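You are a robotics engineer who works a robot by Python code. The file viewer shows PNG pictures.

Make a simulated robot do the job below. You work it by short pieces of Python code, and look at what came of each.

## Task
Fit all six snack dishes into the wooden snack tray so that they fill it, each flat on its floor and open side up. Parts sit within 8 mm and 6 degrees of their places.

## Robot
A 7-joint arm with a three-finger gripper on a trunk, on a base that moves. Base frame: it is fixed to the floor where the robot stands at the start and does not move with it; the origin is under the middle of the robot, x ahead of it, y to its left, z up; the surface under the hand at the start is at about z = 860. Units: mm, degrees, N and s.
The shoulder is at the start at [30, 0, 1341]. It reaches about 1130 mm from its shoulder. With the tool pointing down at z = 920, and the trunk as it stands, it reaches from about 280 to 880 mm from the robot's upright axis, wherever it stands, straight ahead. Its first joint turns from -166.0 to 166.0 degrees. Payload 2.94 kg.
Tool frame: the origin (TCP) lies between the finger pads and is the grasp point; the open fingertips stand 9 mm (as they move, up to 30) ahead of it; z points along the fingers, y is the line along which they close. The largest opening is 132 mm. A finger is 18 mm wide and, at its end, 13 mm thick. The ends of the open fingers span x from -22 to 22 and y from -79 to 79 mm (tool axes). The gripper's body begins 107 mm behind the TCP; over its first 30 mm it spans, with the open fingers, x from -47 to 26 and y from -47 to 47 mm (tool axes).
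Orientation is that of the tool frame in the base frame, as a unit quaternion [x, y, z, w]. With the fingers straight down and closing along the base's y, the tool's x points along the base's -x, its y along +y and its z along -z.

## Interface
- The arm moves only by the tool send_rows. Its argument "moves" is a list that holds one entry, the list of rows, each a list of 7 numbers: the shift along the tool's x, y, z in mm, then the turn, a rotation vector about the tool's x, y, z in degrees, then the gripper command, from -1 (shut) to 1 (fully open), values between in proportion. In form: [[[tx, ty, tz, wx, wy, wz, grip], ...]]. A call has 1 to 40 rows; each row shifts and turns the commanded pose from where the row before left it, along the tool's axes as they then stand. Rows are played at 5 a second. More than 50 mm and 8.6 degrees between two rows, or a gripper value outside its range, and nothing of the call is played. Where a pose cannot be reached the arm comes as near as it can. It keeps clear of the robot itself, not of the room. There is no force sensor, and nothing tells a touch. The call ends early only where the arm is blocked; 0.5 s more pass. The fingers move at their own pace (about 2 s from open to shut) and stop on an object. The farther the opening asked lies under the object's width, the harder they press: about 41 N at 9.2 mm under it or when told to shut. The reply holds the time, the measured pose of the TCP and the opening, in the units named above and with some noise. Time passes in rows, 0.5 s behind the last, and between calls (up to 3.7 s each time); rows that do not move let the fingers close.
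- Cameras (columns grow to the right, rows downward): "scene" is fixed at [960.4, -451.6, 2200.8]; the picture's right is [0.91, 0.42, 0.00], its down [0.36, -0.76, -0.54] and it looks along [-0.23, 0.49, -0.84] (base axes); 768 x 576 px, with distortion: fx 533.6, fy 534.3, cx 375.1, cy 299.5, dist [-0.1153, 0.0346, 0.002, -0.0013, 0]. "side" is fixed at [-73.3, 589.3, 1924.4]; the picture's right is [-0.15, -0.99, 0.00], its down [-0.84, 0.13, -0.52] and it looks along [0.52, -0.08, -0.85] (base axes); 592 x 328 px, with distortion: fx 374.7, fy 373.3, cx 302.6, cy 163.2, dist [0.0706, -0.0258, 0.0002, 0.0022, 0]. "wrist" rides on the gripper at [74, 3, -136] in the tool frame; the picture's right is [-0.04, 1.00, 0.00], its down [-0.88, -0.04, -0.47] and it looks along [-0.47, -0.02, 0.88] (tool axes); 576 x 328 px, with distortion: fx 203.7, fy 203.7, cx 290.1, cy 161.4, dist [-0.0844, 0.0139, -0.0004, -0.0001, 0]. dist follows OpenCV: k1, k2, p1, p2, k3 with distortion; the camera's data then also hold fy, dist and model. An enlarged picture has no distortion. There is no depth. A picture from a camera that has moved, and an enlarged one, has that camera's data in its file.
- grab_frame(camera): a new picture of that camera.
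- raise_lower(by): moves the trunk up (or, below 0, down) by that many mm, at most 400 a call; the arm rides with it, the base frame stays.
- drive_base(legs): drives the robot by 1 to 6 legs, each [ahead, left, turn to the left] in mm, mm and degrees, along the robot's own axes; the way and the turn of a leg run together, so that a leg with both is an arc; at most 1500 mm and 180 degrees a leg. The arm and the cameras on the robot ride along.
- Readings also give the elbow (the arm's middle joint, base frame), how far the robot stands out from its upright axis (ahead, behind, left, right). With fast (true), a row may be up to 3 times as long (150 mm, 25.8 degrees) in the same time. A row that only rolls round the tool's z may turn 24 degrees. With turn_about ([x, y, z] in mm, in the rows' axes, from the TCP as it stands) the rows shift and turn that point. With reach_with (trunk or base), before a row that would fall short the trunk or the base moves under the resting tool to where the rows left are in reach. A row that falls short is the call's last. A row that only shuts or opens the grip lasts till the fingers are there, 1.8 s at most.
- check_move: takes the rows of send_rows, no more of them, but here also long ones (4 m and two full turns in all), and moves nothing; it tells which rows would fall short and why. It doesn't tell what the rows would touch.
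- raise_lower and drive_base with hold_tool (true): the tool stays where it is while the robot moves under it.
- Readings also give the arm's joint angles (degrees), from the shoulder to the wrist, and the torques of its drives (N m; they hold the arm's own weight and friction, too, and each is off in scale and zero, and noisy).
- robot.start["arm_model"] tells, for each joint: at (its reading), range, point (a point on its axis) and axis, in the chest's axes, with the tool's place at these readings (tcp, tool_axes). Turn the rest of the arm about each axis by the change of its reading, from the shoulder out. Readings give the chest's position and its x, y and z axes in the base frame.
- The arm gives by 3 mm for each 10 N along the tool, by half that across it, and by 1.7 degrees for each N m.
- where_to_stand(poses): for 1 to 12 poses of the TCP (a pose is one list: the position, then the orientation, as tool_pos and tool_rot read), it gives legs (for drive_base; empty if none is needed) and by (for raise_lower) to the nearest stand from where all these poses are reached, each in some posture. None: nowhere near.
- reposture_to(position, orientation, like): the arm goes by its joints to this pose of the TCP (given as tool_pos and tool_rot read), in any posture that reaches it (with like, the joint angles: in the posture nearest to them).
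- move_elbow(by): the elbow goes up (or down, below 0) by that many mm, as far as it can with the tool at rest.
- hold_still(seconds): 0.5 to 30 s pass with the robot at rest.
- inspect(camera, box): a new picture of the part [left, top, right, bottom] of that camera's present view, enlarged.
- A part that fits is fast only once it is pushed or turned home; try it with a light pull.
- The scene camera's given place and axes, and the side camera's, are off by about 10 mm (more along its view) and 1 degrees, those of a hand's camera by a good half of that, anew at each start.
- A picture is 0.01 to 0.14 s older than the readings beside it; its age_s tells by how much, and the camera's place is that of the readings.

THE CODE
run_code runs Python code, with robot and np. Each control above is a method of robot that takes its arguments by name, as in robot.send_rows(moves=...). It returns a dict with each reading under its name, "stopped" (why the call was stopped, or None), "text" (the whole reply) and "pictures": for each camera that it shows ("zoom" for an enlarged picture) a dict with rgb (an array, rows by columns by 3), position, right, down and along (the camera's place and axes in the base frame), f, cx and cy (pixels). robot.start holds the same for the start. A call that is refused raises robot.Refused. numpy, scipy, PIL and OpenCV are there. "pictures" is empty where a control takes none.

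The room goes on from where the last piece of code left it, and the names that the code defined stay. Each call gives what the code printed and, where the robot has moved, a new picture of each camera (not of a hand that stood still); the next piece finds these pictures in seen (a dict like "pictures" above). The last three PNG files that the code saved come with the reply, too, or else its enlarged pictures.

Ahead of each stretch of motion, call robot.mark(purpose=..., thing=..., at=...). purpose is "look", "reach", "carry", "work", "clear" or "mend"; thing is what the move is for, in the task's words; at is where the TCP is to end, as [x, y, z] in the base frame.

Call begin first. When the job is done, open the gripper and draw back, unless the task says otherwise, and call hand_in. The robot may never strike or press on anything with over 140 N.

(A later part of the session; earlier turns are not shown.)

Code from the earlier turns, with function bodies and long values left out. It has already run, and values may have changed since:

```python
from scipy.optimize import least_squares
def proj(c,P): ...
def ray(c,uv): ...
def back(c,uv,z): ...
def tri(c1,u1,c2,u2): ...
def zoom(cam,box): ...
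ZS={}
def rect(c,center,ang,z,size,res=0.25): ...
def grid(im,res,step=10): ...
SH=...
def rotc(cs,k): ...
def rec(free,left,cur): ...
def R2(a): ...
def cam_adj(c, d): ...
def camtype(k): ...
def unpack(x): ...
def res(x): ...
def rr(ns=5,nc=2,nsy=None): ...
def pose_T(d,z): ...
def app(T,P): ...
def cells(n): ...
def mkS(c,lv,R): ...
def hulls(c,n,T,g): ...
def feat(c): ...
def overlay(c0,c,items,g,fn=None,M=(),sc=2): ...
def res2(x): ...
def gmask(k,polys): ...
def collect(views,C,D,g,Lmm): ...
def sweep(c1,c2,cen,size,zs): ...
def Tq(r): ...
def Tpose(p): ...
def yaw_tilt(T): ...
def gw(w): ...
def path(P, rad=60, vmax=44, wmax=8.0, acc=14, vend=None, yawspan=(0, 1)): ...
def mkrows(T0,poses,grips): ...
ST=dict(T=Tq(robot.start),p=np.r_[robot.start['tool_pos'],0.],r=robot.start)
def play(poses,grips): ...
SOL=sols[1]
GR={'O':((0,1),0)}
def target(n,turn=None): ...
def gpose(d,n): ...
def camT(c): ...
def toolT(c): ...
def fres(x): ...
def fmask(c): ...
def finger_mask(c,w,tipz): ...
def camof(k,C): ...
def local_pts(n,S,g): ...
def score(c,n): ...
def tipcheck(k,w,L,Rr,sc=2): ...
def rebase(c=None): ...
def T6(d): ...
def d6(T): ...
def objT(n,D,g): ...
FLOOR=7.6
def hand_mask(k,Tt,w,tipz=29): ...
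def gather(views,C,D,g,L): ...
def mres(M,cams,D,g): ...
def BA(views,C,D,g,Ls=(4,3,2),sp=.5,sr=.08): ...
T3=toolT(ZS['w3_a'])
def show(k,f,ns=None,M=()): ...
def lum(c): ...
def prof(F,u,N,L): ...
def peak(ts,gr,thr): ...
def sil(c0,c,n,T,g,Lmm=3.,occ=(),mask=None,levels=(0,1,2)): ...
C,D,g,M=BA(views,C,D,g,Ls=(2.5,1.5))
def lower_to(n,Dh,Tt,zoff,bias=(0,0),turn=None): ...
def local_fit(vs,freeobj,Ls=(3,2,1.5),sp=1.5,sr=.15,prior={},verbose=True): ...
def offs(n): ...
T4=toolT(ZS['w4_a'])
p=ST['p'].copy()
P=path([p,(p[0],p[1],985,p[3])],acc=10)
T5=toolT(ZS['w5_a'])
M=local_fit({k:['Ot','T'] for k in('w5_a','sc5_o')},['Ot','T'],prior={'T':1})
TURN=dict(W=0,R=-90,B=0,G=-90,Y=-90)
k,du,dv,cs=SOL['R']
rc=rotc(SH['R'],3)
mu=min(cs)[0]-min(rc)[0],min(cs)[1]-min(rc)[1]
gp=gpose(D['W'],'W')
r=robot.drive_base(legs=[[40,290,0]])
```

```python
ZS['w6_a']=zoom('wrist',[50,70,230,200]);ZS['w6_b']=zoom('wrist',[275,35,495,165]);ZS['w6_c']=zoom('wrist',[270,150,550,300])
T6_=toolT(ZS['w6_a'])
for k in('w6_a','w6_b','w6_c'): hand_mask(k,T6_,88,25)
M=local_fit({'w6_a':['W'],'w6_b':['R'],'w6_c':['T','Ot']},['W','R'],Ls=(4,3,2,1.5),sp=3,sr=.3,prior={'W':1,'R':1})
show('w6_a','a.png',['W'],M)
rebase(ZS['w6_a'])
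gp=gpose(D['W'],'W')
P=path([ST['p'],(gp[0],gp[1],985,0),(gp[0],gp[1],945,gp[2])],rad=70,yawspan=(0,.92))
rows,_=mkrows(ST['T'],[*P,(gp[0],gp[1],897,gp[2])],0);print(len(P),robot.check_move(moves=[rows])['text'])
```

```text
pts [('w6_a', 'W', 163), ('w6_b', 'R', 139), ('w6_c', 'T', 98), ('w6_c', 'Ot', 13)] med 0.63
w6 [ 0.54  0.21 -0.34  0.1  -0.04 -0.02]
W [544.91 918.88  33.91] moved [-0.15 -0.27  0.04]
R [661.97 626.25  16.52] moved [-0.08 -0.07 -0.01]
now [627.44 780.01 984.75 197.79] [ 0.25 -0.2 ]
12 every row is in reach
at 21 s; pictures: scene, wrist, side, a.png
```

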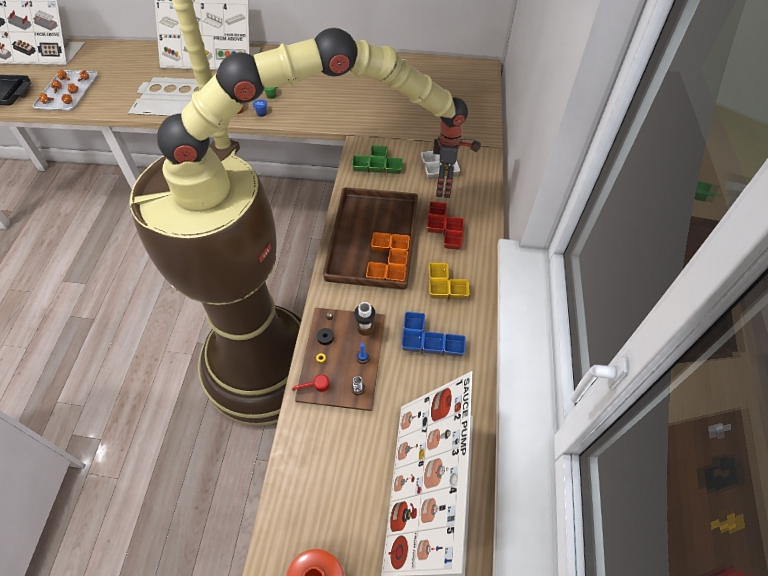

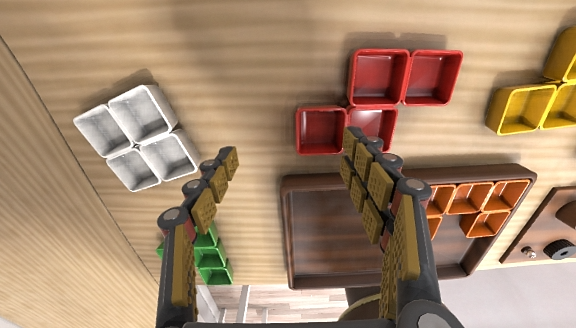

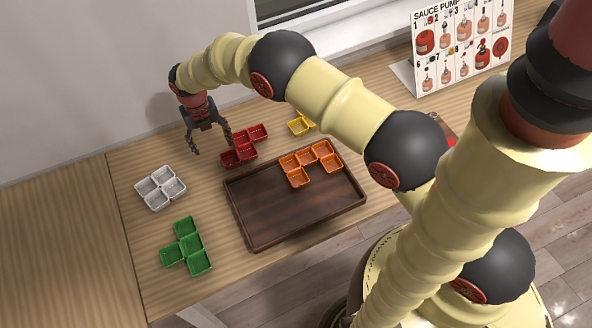

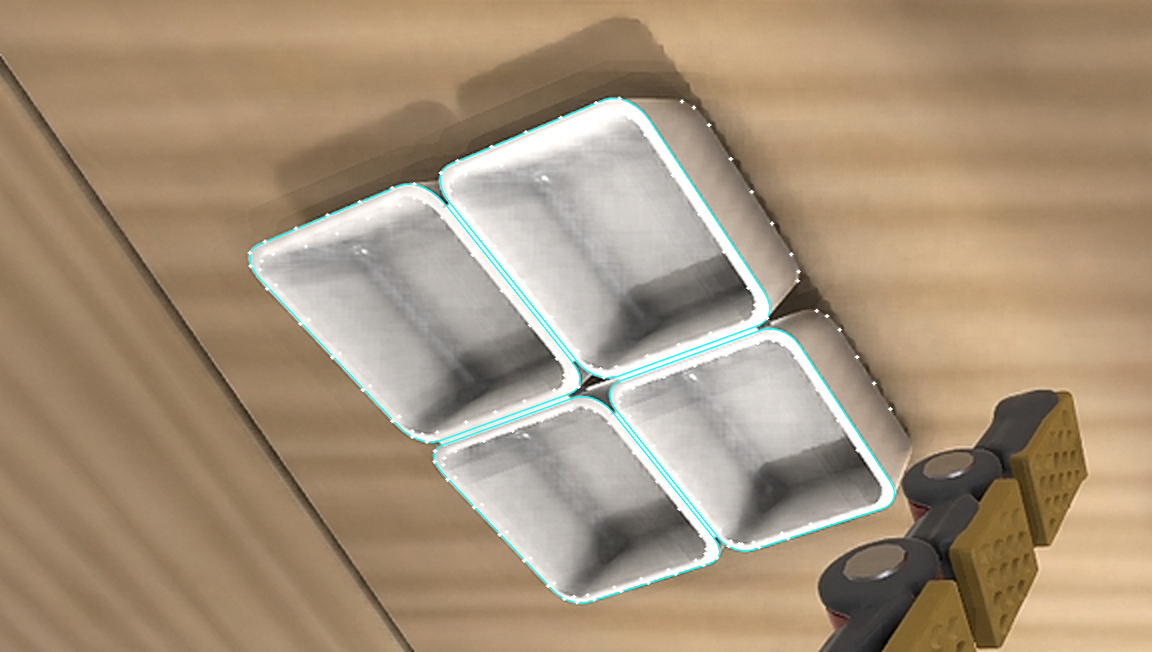

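```python
NV=[6]
def look_pick(n,w,tipz=29):
    NV[0]+=1;k='w%d_a'%NV[0];ZS[k]=zoom('wrist',[165,75,415,250]);T=toolT(ZS[k]);hand_mask(k,T,w,tipz)
    M=local_fit({k:[n]},[n],Ls=(3,2,1.5),sp=1,sr=.1,prior={n:.7})
    show(k,'a.png',[n],M);rebase(ZS[k])
    # dish in the arm's own coordinates (through this view)
    Tt=camT(camof(k,C))@np.linalg.inv(camT(cam_adj(ZS[k],C['w'])))@T
    d=d6(T@np.linalg.inv(Tt)@objT(n,D,g));gp=gpose(d,n);gp[2]+=360*round((ST['p'][3]-gp[2])/360)
    print('grasp at',gp,'table there',d[3]);return gp,d[3]
robot.mark(purpose='reach',thing='white snack dish',at=[gp[0],gp[1],898])
P=path([ST['p'],(gp[0],gp[1],985,0),(gp[0],gp[1],938,gp[2])],rad=70,yawspan=(0,.92))
r=play(P,gw(36))
gp,zt=look_pick('W',36)
```

```text
rows 12 t 23.6 stopped None cmd [569.76 935.59 938.   123.91] meas [567.6 937.  938.2] [  0.     0.   123.79] w 36.0 j [-52.4, 71.5, 12.0, 38.3, -0.1, 57.8, -71.0] tq [1.24, -34.87, -22.02, -9.8, -0.22, -0.17, 0.09]
pts [('w7_a', 'W', 92)] med 0.55
w7 [-0.17 -0.72 -1.1  -0.01 -0.   -0.01]
W [544.55 919.33  33.86] moved [-0.37  0.44 -0.04]
now [568.57 936.33 939.38 123.93] [0.02 0.02]
grasp at [568.66 936.87 123.86] table there 860.0696000587155
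at 24 s; pictures: scene, wrist, side, a.png
```

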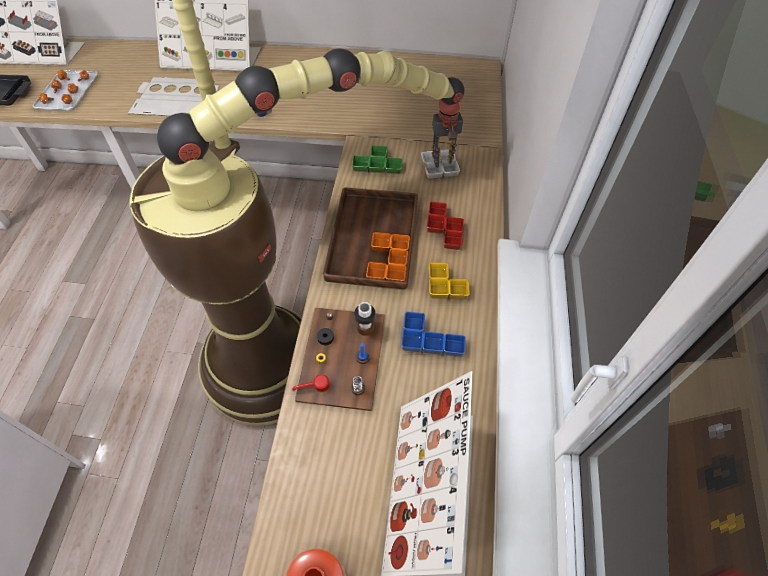

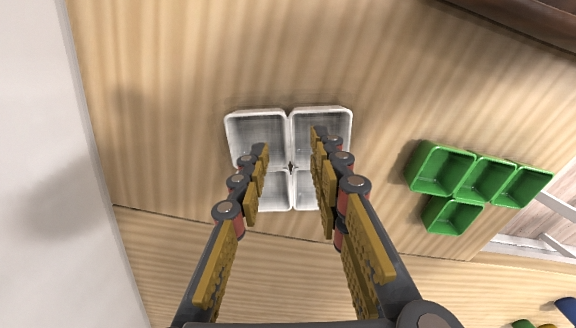

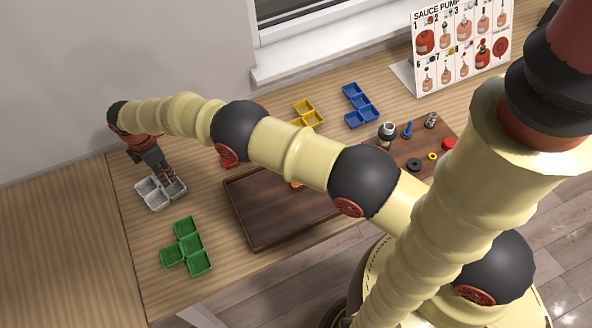

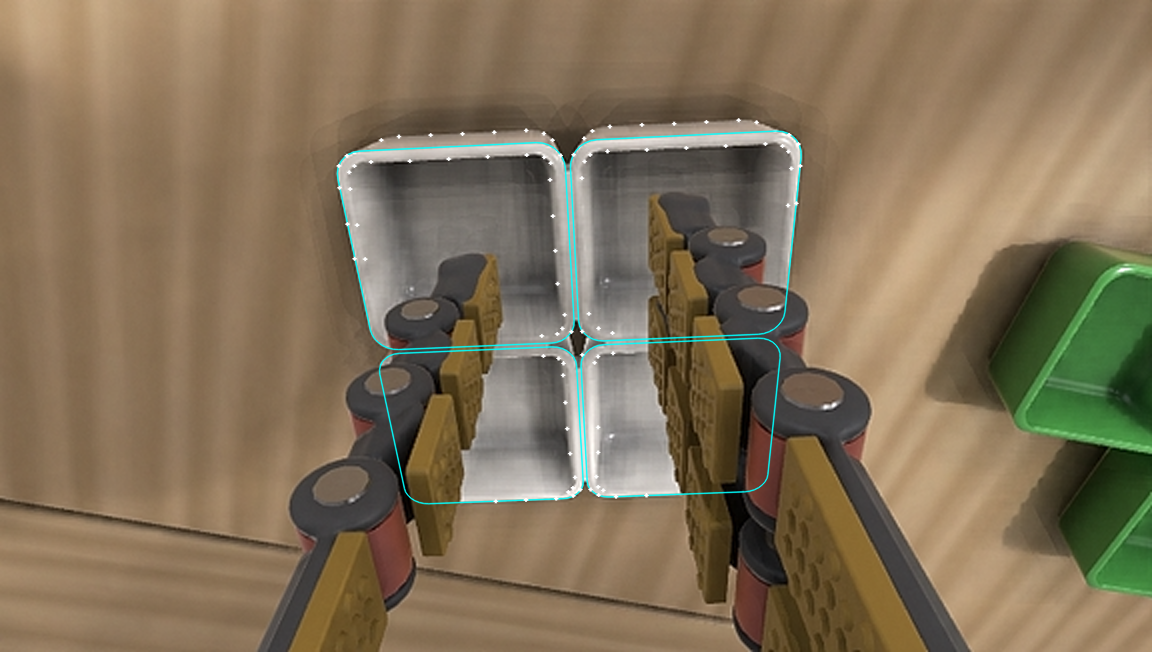

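```python
NAME=dict(W='white snack dish',R='red snack dish',B='blue snack dish',G='green snack dish',Y='yellow snack dish')
def fit_held(n,w,extra={},box=[150,90,430,270],free=(),**kw):
    NV[0]+=1;k='w%d_a'%NV[0];ZS[k]=zoom('wrist',box);T=toolT(ZS[k]);vs={k:[n+'h']+[m for m in extra.get('a',[])]}
    for s_,(cam,bx,ns) in ((a,b) for a,b in extra.items() if a!='a'):
        kk=('w%d_%s' if cam=='wrist' else 'sc%d_%s' if cam=='scene' else 'sd%d_%s')%(NV[0],s_);ZS[kk]=zoom(cam,bx);vs[kk]=ns
    for kk in vs: hand_mask(kk,T,w)
    D[n+'h']=d6(T@HELD[n])
    M=local_fit(vs,[n+'h',*free],**kw)
    return k,T,vs,M
HELD={}
def pick(n,gp,zt,w0,w1,dz=37.5):
    z=zt+dz
    robot.mark(purpose='reach',thing=NAME[n],at=[gp[0],gp[1],z])
    P=path([ST['p'],(gp[0],gp[1],925,gp[2]),(gp[0],gp[1],z,gp[2])],rad=5,vmax=18,acc=8,vend=5,yawspan=(0,.4))
    r=play(np.r_[P,P[-1:]],[gw(w0)]*len(P)+[gw(w1)])
    c=robot.grab_frame(camera='wrist')['pictures']['wrist'];T=toolT(c);print('tool',T[:3,3],yaw_tilt(T))
    HELD[n]=np.linalg.inv(T)@pose_T(np.r_[gp[:2]-R2(gp[2]-GR[n][1])@(np.array(GR[n][0])*g['p']),gp[2]-GR[n][1]],zt)
    k,T,vs,M=fit_held(n,r['width'],sp=.01,sr=.001)
    HELD[n]=np.linalg.inv(T)@T6(D[n+'h']);show(k,'a.png',vs[k],M)
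    return r
r=pick('W',gp,zt,36,0)
```

```text
rows 6 t 26.6 stopped None cmd [568.66 936.87 897.57 123.86] meas [569.  938.8 895.5] [  0.15   0.21 123.79] w 11.1 j [-52.4, 77.2, 10.7, 34.4, -0.1, 57.4, -71.1] tq [0.39, -35.27, -22.79, -10.53, -0.04, -0.07, 0.11]
tool [569.93 936.85 897.09] [  0.27   0.15 124.06]
pts [('w8_a', 'Wh', 78)] med 0.33
w8 [ 0.  0.  0. -0.  0.  0.]
Wh [544.96 920.01  34.05 861.35  -0.2    0.27] moved [ 1.17 -0.18  0.19  1.28 -0.2   0.27]
at 27 s; pictures: scene, wrist, side, a.png
```

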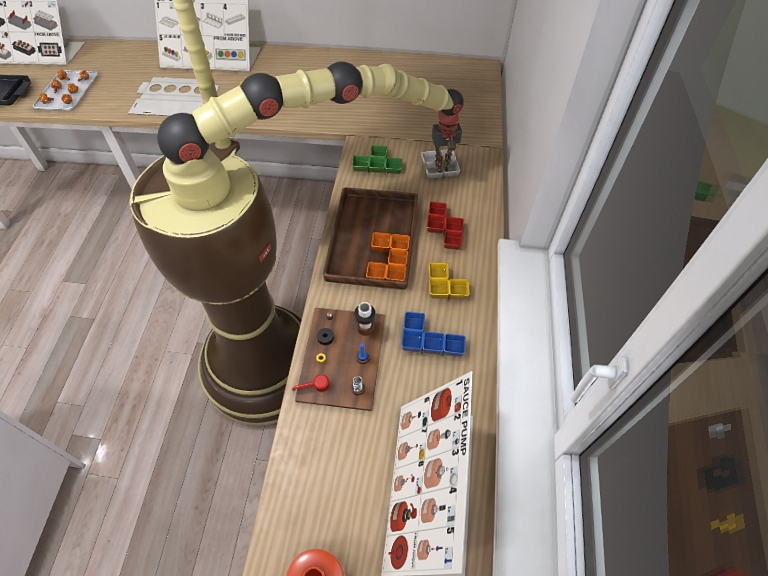

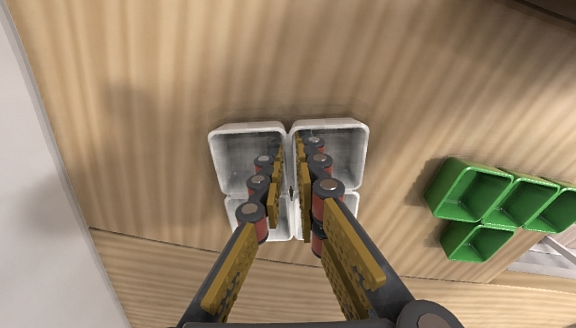

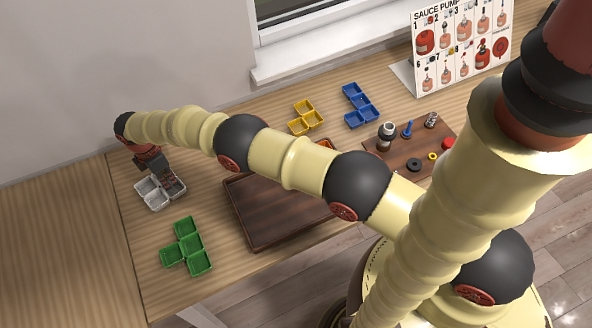

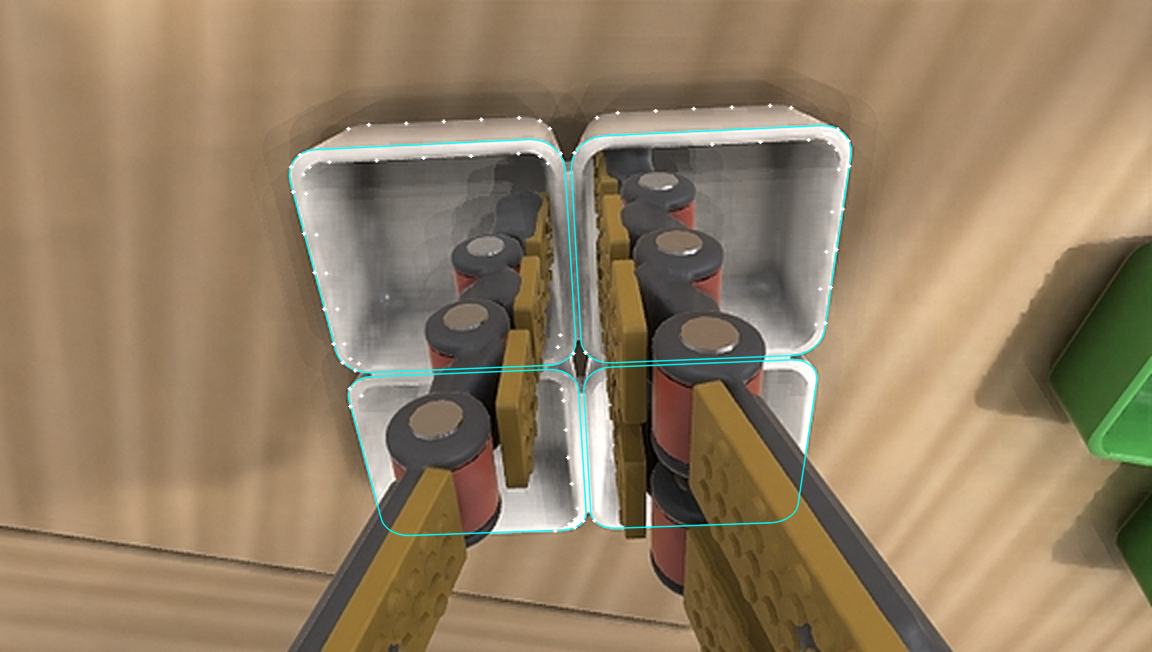

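```python
def carry(n,grip,zc=975,zh=942,rad=(45,35),yawspan=(.12,.9),via=None):
    tg=target(n,TURN[n]);Tt=pose_T(tg,g['zt']+FLOOR)@np.linalg.inv(HELD[n]);y=yaw_tilt(Tt)[2]
    y+=360*round((ST['p'][3]+TURN[n]-y)/360);p0=ST['p']
    robot.mark(purpose='carry',thing=NAME[n],at=list(Tt[:3,3]))
    P=path([p0,(p0[0],p0[1],zc,0),(Tt[0,3],Tt[1,3],zc,0),(Tt[0,3],Tt[1,3],zh,y)],rad=list(rad),yawspan=yawspan)
    return play(P,grip)
placed=['Ot']
def look_place(n,w,scbox=[320,182,440,295]):
    ex={'a':['T']+placed,'b':('wrist',[0,20,300,300],[n+'h','T']+placed),'c':('wrist',[280,20,576,300],[n+'h','T']+placed),'s':('scene',scbox,[n+'h','T']+placed)}
    k,T,vs,M=fit_held(n,w,ex,free=['T']+placed,Ls=(4,3,2,1.5),prior={m:.5 for m in ['T']+placed})
    for m in placed: offs(m)
    offs(n+'h');show(k,'a.png',vs[k],M);ks='sc%d_s'%NV[0];show(ks,'b.png',vs[ks],M)
    rebase(ZS[k]);return T
r=carry('W',-1)
Tn=look_place('W',11)
```

```text
rows 12 t 30.1 stopped None cmd [507.96 654.54 942.   107.74] meas [507.1 653.8 939. ] [ -0.16   0.02 107.41] w 11.1 j [-40.0, 32.9, 37.5, 83.7, -0.3, 25.5, -66.8] tq [0.81, -25.63, -18.57, -6.3, -0.08, -0.29, 0.12]
pts [('w9_a', 'Wh', 77), ('w9_a', 'T', 13), ('w9_b', 'Wh', 60), ('w9_b', 'T', 35), ('w9_b', 'Ot', 22), ('w9_c', 'Wh', 58), ('w9_c', 'T', 38), ('w9_c', 'Ot', 22), ('sc9_s', 'Wh', 72), ('sc9_s', 'T', 189), ('sc9_s', 'Ot', 140)] med 0.41
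w9 [-1.36 -0.9  -0.81  0.01 -0.04 -0.  ]
Wh [480.12 643.9   17.52 905.19  -0.11  -0.28] moved [ 1.96 -0.96 -0.05  0.19 -0.04 -0.1 ]
T [478.1  551.01  17.74] moved [-0.13  0.12  0.01]
Ot [573.   549.7  197.71] moved [-0.05 -0.06  0.01]
Ot off its place (u,v) [ 0.13 -0.21] turn -0.03
Wh off its place (u,v) [ 0.4  -2.09] turn -0.22 height 36.89 tilt [-0.11 -0.28]
now [506.63 653.75 940.99 107.58] [-0.19  0.02]
at 30 s; pictures: scene, wrist, side, a.png, b.png
```

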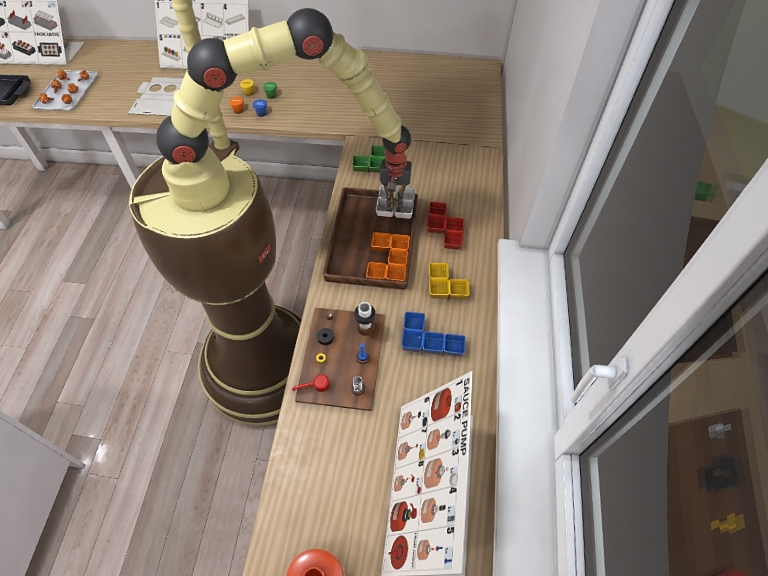

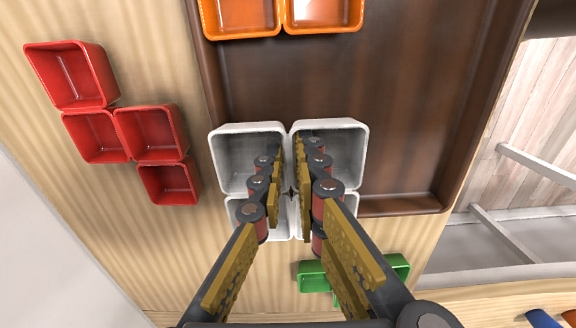

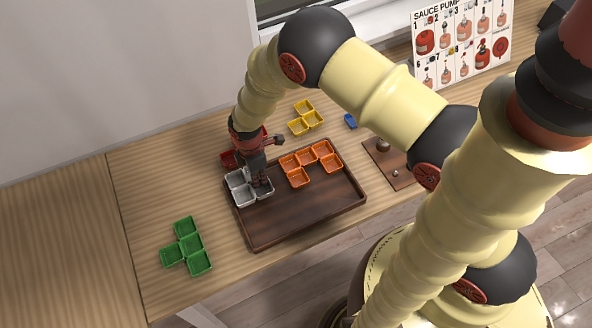

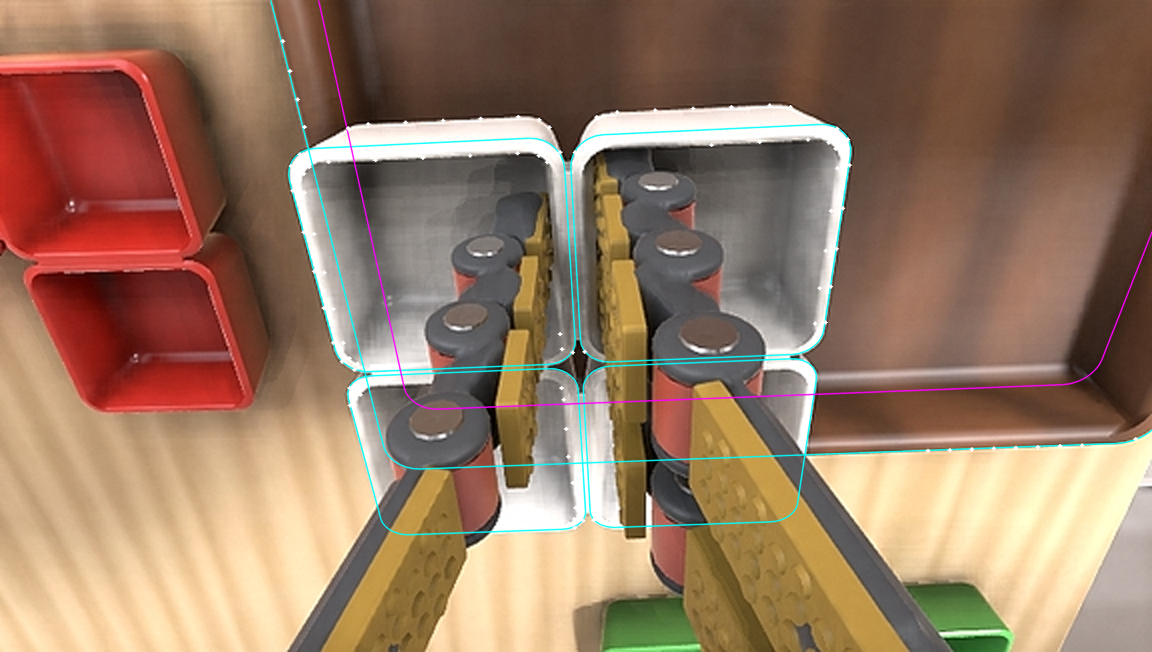

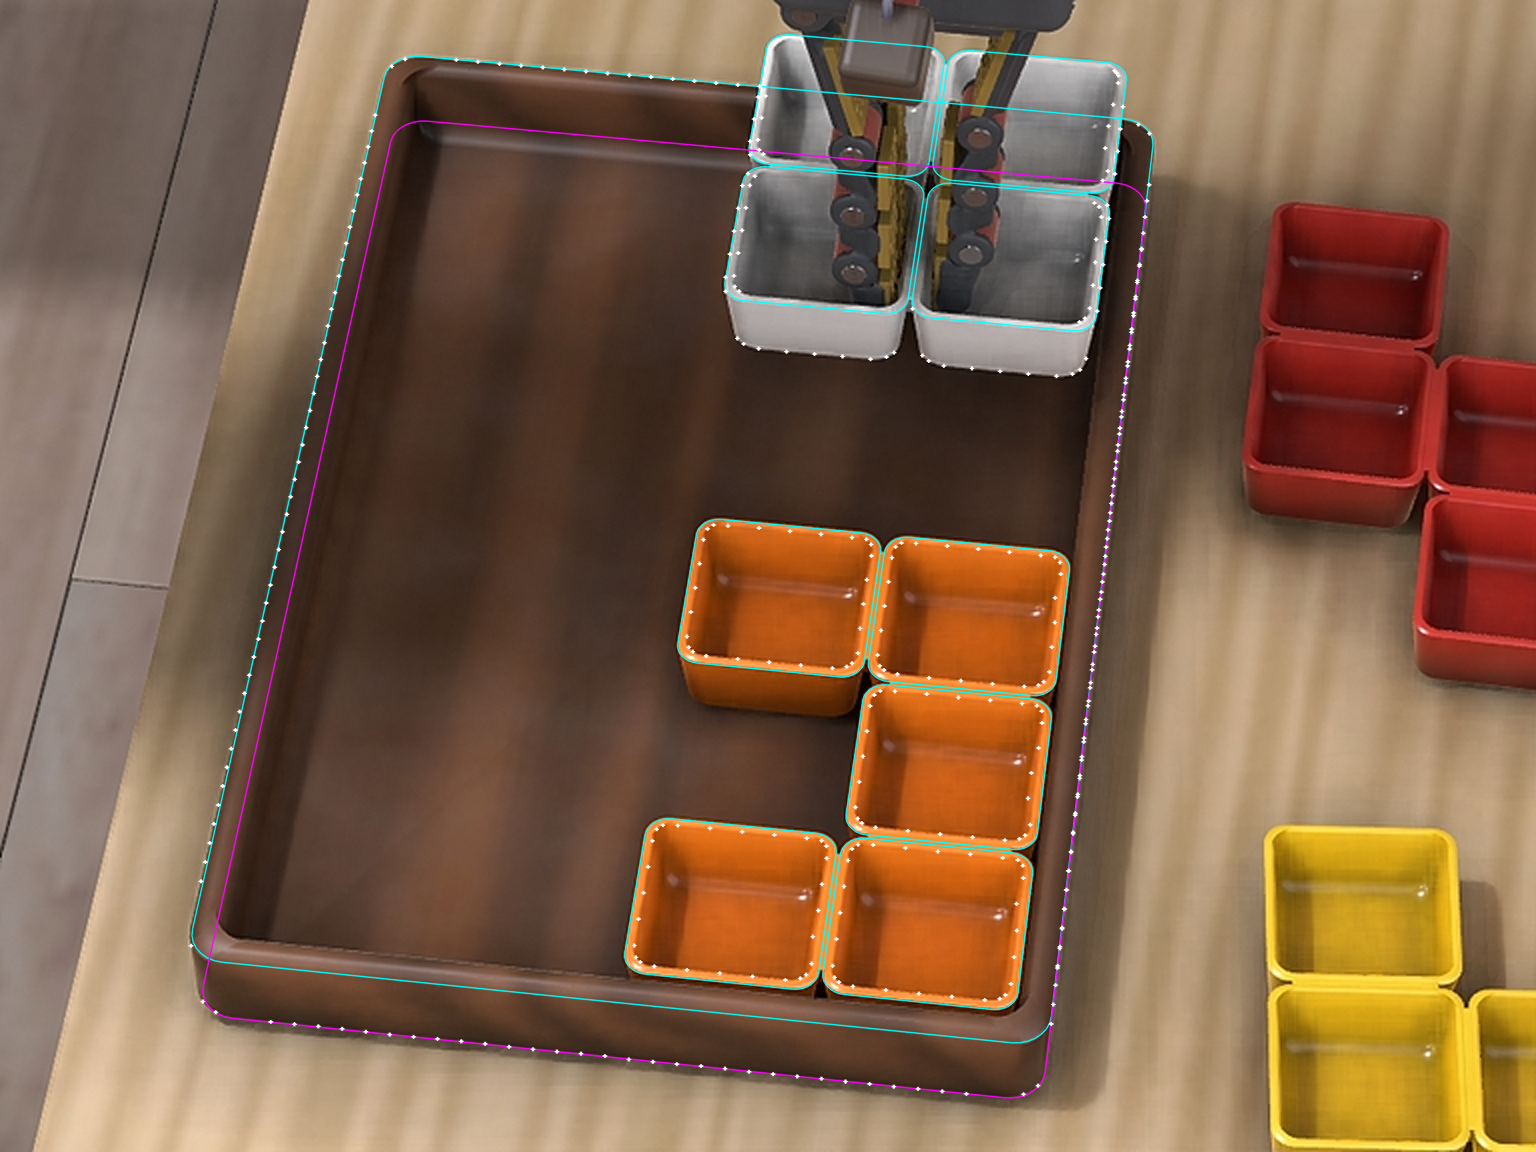

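```python
def lower(n,Tn,grip,w,bias=(0,0),dz=0.2):
    e=lower_to(n,D[n+'h'],Tn,0,bias,TURN[n]);cm=np.r_[np.mean(SH[n],0)*g['p'],0]
    e[2]=ST['p'][2]-(app(T6(D[n+'h']),cm)[0,2]-g['zt']-FLOOR)+dz;print('to',e)
    robot.mark(purpose='carry',thing=NAME[n],at=list(e[:3]));p0=ST['p'];h=p0[2]-e[2]
    P=np.array([[*(p0[:2]+(e[:2]-p0[:2])*a),e[2]+h*z,e[3]] for a,z in((.7,.93),(1,.8),(1,.6),(1,.39),(1,.2),(1,.07),(1,0))])
    r=play(P,grip);HELD[n]=np.linalg.inv(Tn)@T6(D[n+'h'])
    return look_place(n,w)
Tn=lower('W',Tn,-1,11,bias=(.2,.3))
```

```text
to [505.98 656.   904.21 107.8 ]
rows 7 t 31.8 stopped None cmd [505.98 656.   904.21 107.8 ] meas [506.8 657.4 902.6] [  0.02   0.16 107.73] w 11.1 j [-40.2, 37.3, 38.0, 80.7, -0.1, 23.9, -67.1] tq [-0.22, -24.88, -17.95, -6.32, -0.07, -0.75, 0.1]
pts [('w10_a', 'Wh', 76), ('w10_a', 'T', 23), ('w10_b', 'Wh', 60), ('w10_b', 'T', 50), ('w10_b', 'Ot', 17), ('w10_c', 'Wh', 58), ('w10_c', 'T', 67), ('w10_c', 'Ot', 17), ('sc10_s', 'Wh', 69), ('sc10_s', 'T', 187), ('sc10_s', 'Ot', 140)] med 0.41
w10 [ 0.55  1.55 -0.47 -0.1  -0.17  0.01]
Wh [480.34 646.65  17.77 869.19  -0.2   -0.21] moved [-2.23  2.19 -0.14  0.92  0.03 -0.23]
T [478.07 551.04  17.76] moved [-0.03  0.03  0.03]
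Ot [572.98 549.68 197.72] moved [-0.02 -0.03  0.01]
Ot off its place (u,v) [ 0.09 -0.3 ] turn -0.04
Wh off its place (u,v) [1.38 0.53] turn 0.01 height 0.88 tilt [-0.2  -0.21]
now [509.16 654.63 903.91 107.97] [0.11 0.14]
at 32 s; pictures: scene, wrist, side, a.png, b.png
```

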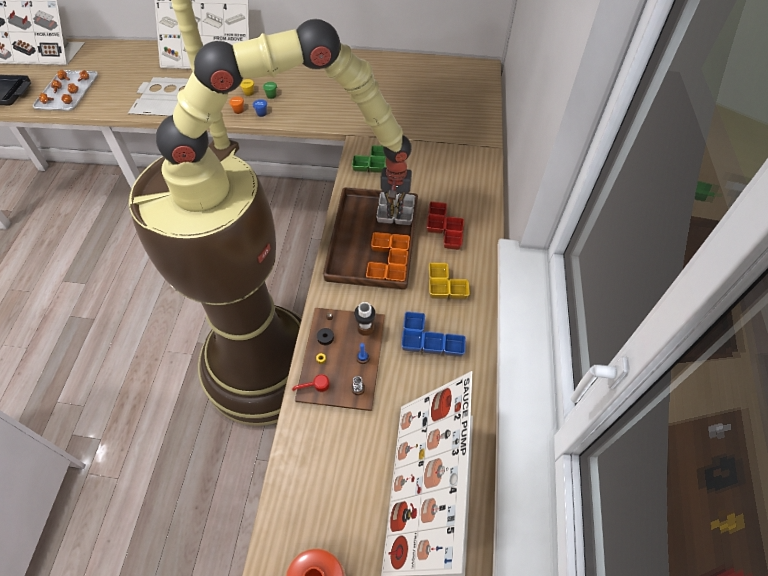

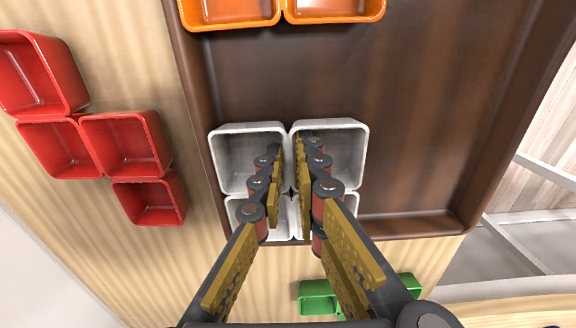

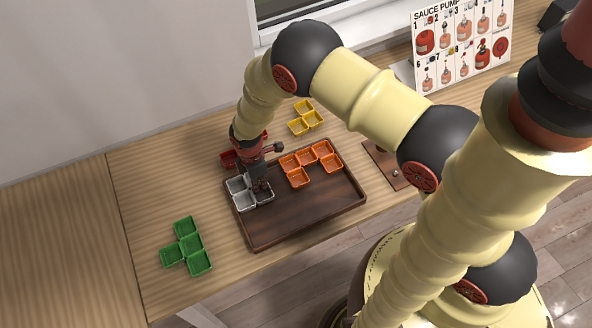

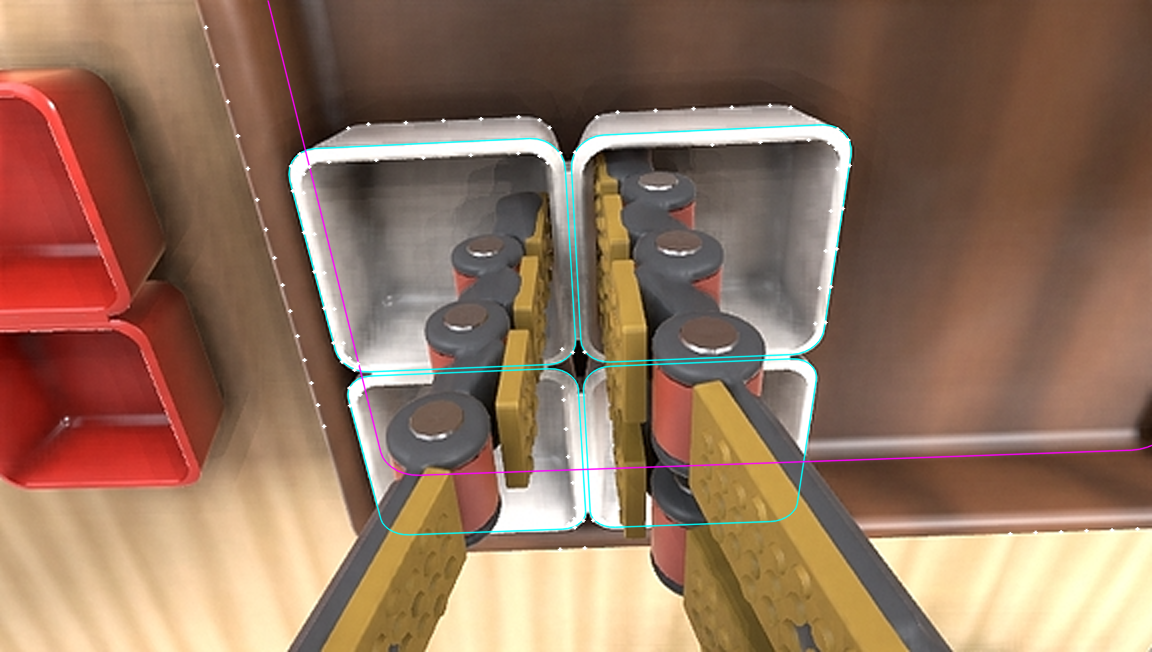

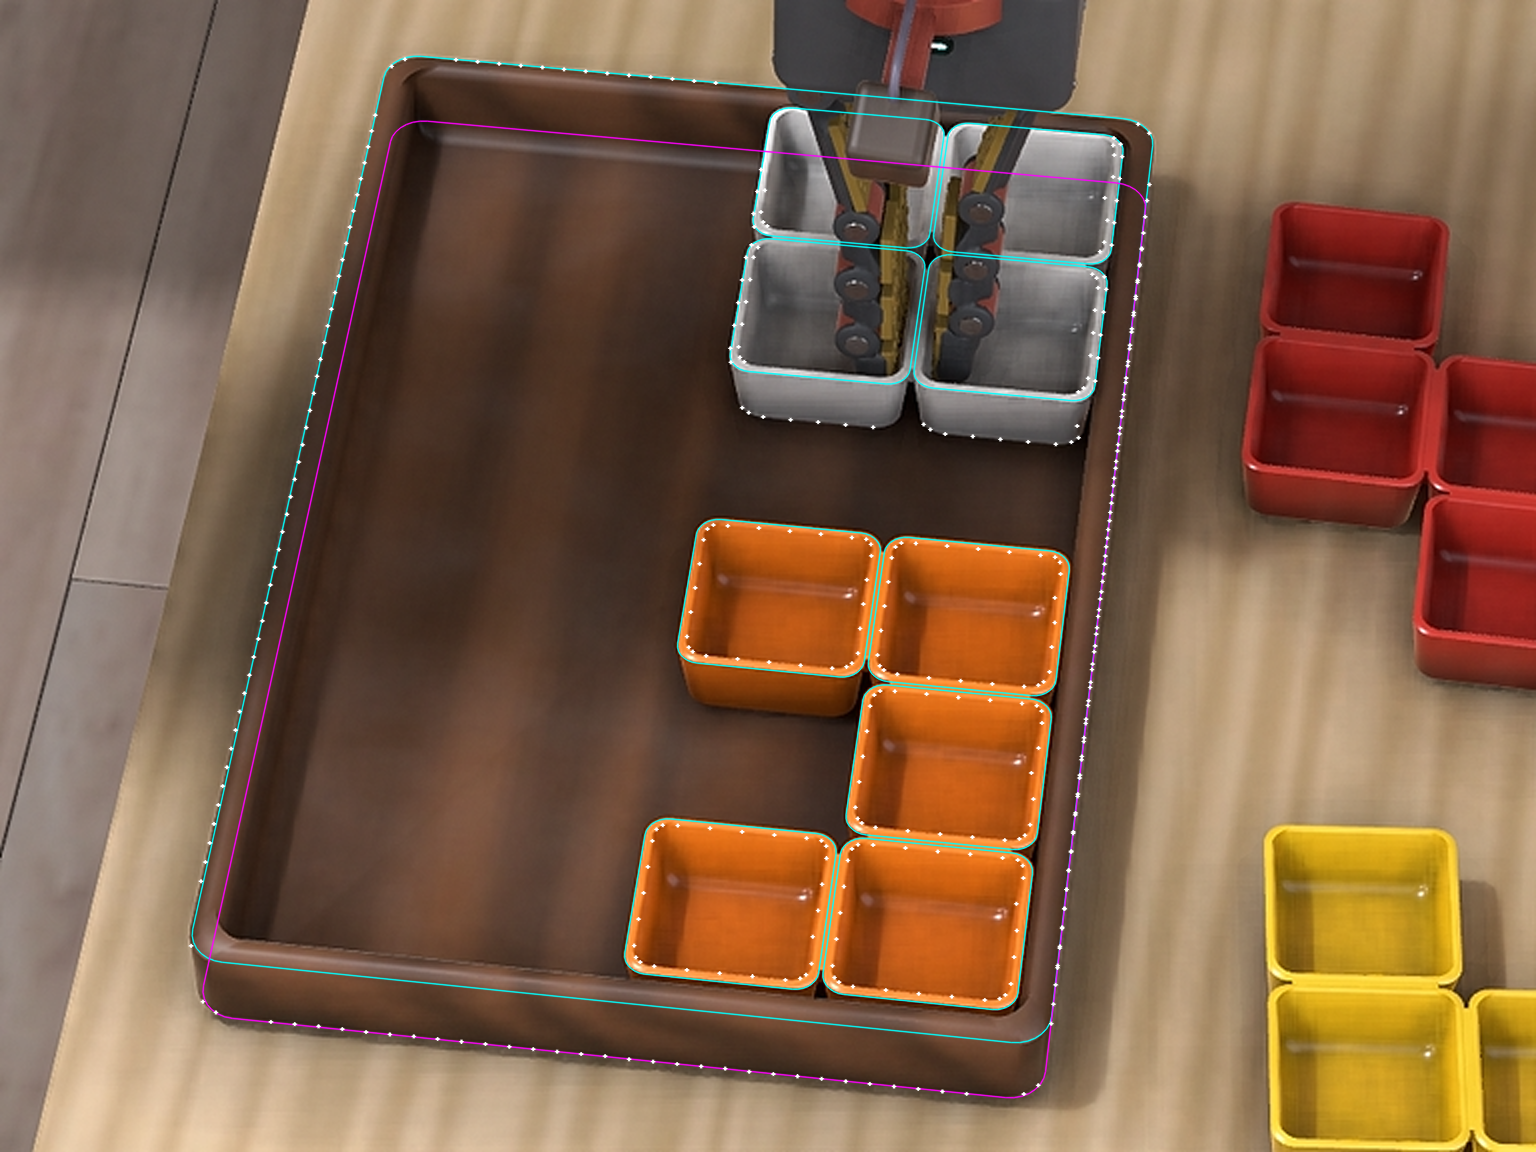

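```python
def release_and_go(n,wrel,nxt,w,zc=975,zh=938,dyaw=0,rad=(35,35),yawspan=(.14,.9)):
    p0=ST['p'].copy();D[n+'t']=D[n+'h'][:3].copy();placed.append(n+'t')
    gp=gpose(D[nxt],nxt);gp[2]+=360*round((p0[3]+dyaw-gp[2])/360)
    robot.mark(purpose='clear',thing=NAME[n],at=[p0[0],p0[1],zc])
    play([p0],gw(wrel))
    robot.mark(purpose='reach',thing=NAME[nxt],at=[gp[0],gp[1],898])
    P=path([p0,(p0[0],p0[1],zc,0),(gp[0],gp[1],zc,0),(gp[0],gp[1],zh,gp[2])],rad=list(rad),yawspan=yawspan)
    up=np.maximum.accumulate(P[:,2])>945
    return play(P,np.where(up,gw(w),gw(wrel)))
r=release_and_go('W',36,'R',36)
gp,zt=look_pick('R',36)
```

```text
rows 1 t 33.2 stopped None cmd [509.16 654.63 903.91 107.97] meas [508.5 656.9 902.6] [ -0.18  -0.14 107.57] w 35.1 j [-40.0, 37.2, 38.2, 80.8, 0.3, 23.2, -67.6] tq [2.19, -24.31, -16.51, -5.07, -0.3, -0.15, 0.14]
rows 9 t 35.6 stopped None cmd [673.65 692.17 938.   106.52] meas [672.  693.9 938.2] [ -0.02  -0.16 106.42] w 35.1 j [-33.8, 52.8, 25.0, 58.8, 0.2, 42.9, -72.4] tq [0.52, -31.48, -20.61, -8.26, -0.21, -0.15, 0.08]
pts [('w11_a', 'R', 86)] med 0.43
w11 [-0.38 -0.1  -1.39 -0.01 -0.01 -0.01]
R [661.7  626.56  16.47] moved [-0.27  0.31 -0.04]
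now [673.06 693.99 937.68 106.43] [ 0.05 -0.22]
grasp at [672.84 693.07 106.47] table there 859.5379164291251
at 36 s; pictures: scene, wrist, side, a.png
```

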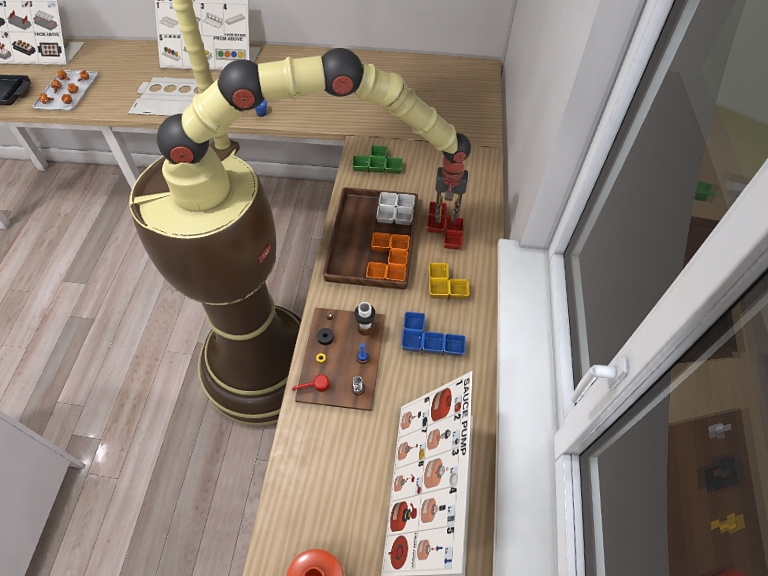

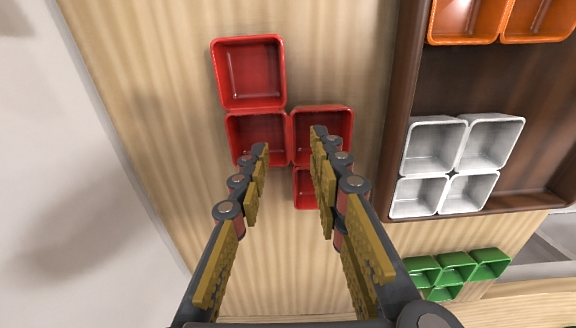

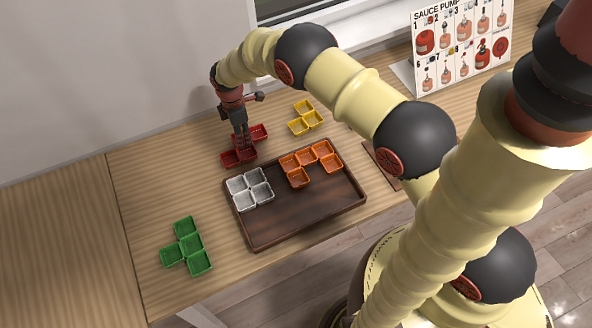

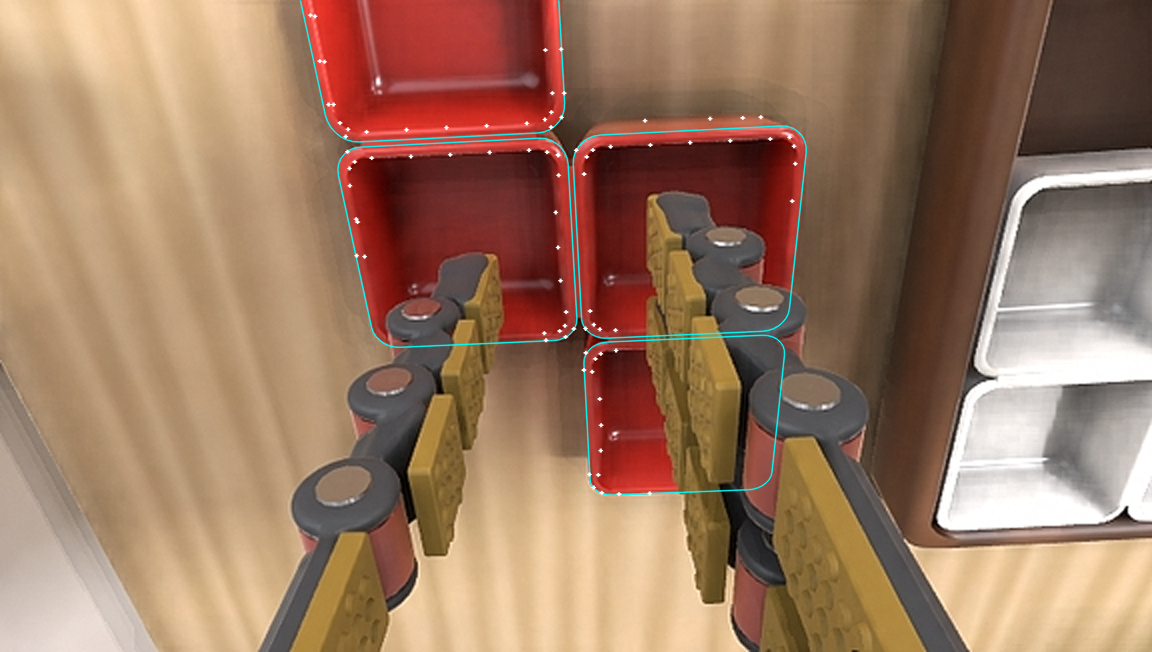

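```python
r=pick('R',gp,zt,36,0)
```

```text
rows 6 t 38.0 stopped None cmd [672.84 693.07 897.04 106.47] meas [670.7 692.4 894.4] [  0.07  -0.09 106.42] w 11.5 j [-33.8, 56.8, 25.4, 56.7, 0.2, 40.8, -72.4] tq [0.5, -31.67, -20.39, -8.26, -0.08, -0.24, 0.05]
tool [670.16 692.46 895.94] [  0.09  -0.19 106.54]
pts [('w12_a', 'Rh', 70)] med 0.3
w12 [-0. -0.  0.  0. -0. -0.]
Rh [658.09 626.79  16.38 860.4   -0.11   0.48] moved [-3.01 -0.36 -0.09  0.87 -0.11  0.48]
at 38 s; pictures: scene, wrist, side, a.png
```

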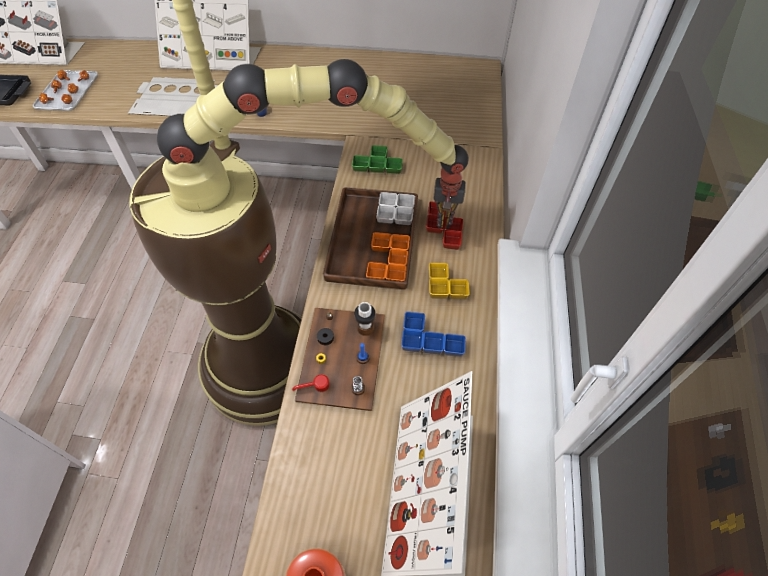

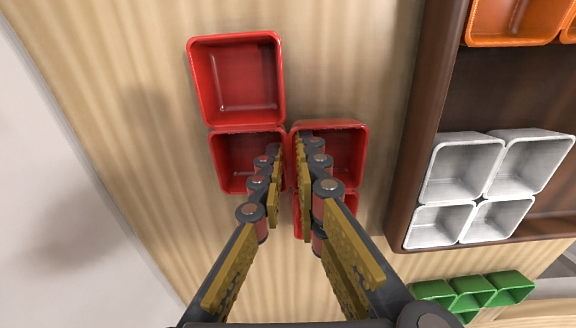

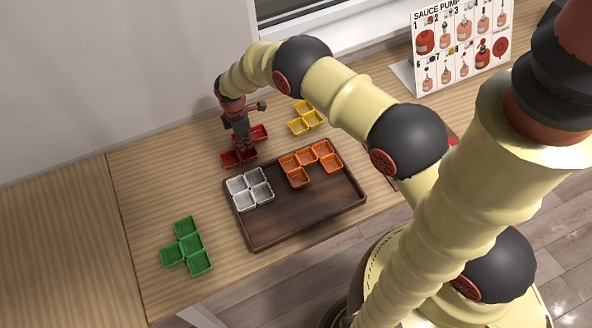

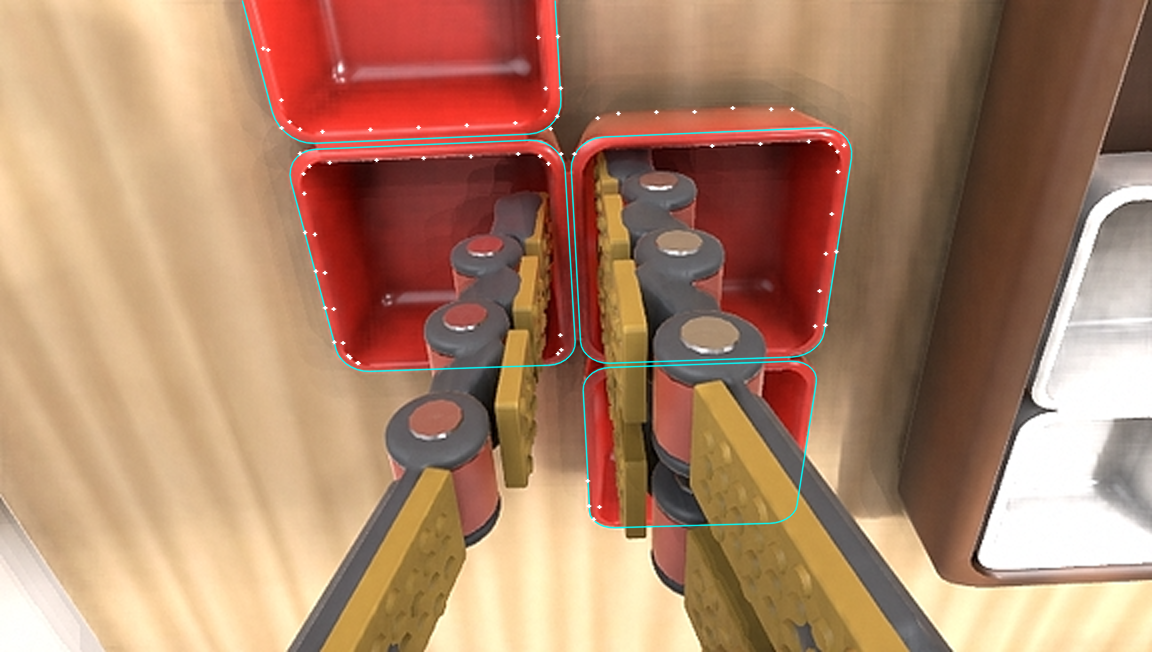

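```python
FLOOR=8.0
r=carry('R',-1,yawspan=(.13,.9))
Tn=look_place('R',11.5)
```

```text
rows 17 t 41.9 stopped None cmd [485.72 427.88 942.    17.93] meas [483.5 427.6 939.3] [-0.09  0.13 18.3 ] w 11.5 j [-18.8, 19.8, 46.5, 100.6, -0.8, 13.0, 1.8] tq [1.68, -20.31, -15.94, -3.9, 0.05, -0.2, 0.09]
pts [('w13_a', 'Rh', 79), ('w13_a', 'T', 11), ('w13_a', 'Ot', 26), ('w13_a', 'Wt', 6), ('w13_b', 'Rh', 99), ('w13_b', 'T', 45), ('w13_c', 'Rh', 100), ('w13_c', 'T', 67), ('sc13_s', 'Rh', 133), ('sc13_s', 'T', 164), ('sc13_s', 'Ot', 112), ('sc13_s', 'Wt', 50)] med 0.48
w13 [ 0.18  0.29 -0.06 -0.2  -0.12 -0.09]
Rh [417.97 436.38 -71.84 904.8   -0.4    0.13] moved [ 0.56 -0.3   0.08  0.09  0.06 -0.11]
T [478.07 551.08  17.68] moved [ 0.    0.03 -0.08]
Ot [573.32 549.51 197.72] moved [ 0.34 -0.17  0.  ]
Wt [479.87 646.7   17.74] moved [-0.47  0.05 -0.03]
Ot off its place (u,v) [ 0.48 -0.5 ] turn 0.04
Wt off its place (u,v) [0.78 0.77] turn 0.06
Rh off its place (u,v) [-2.02 -0.7 ] turn 0.48 height 36.09 tilt [-0.4   0.13]
now [483.58 426.78 940.    18.24] [-0.15  0.16]
at 42 s; pictures: scene, wrist, side, a.png, b.png
```

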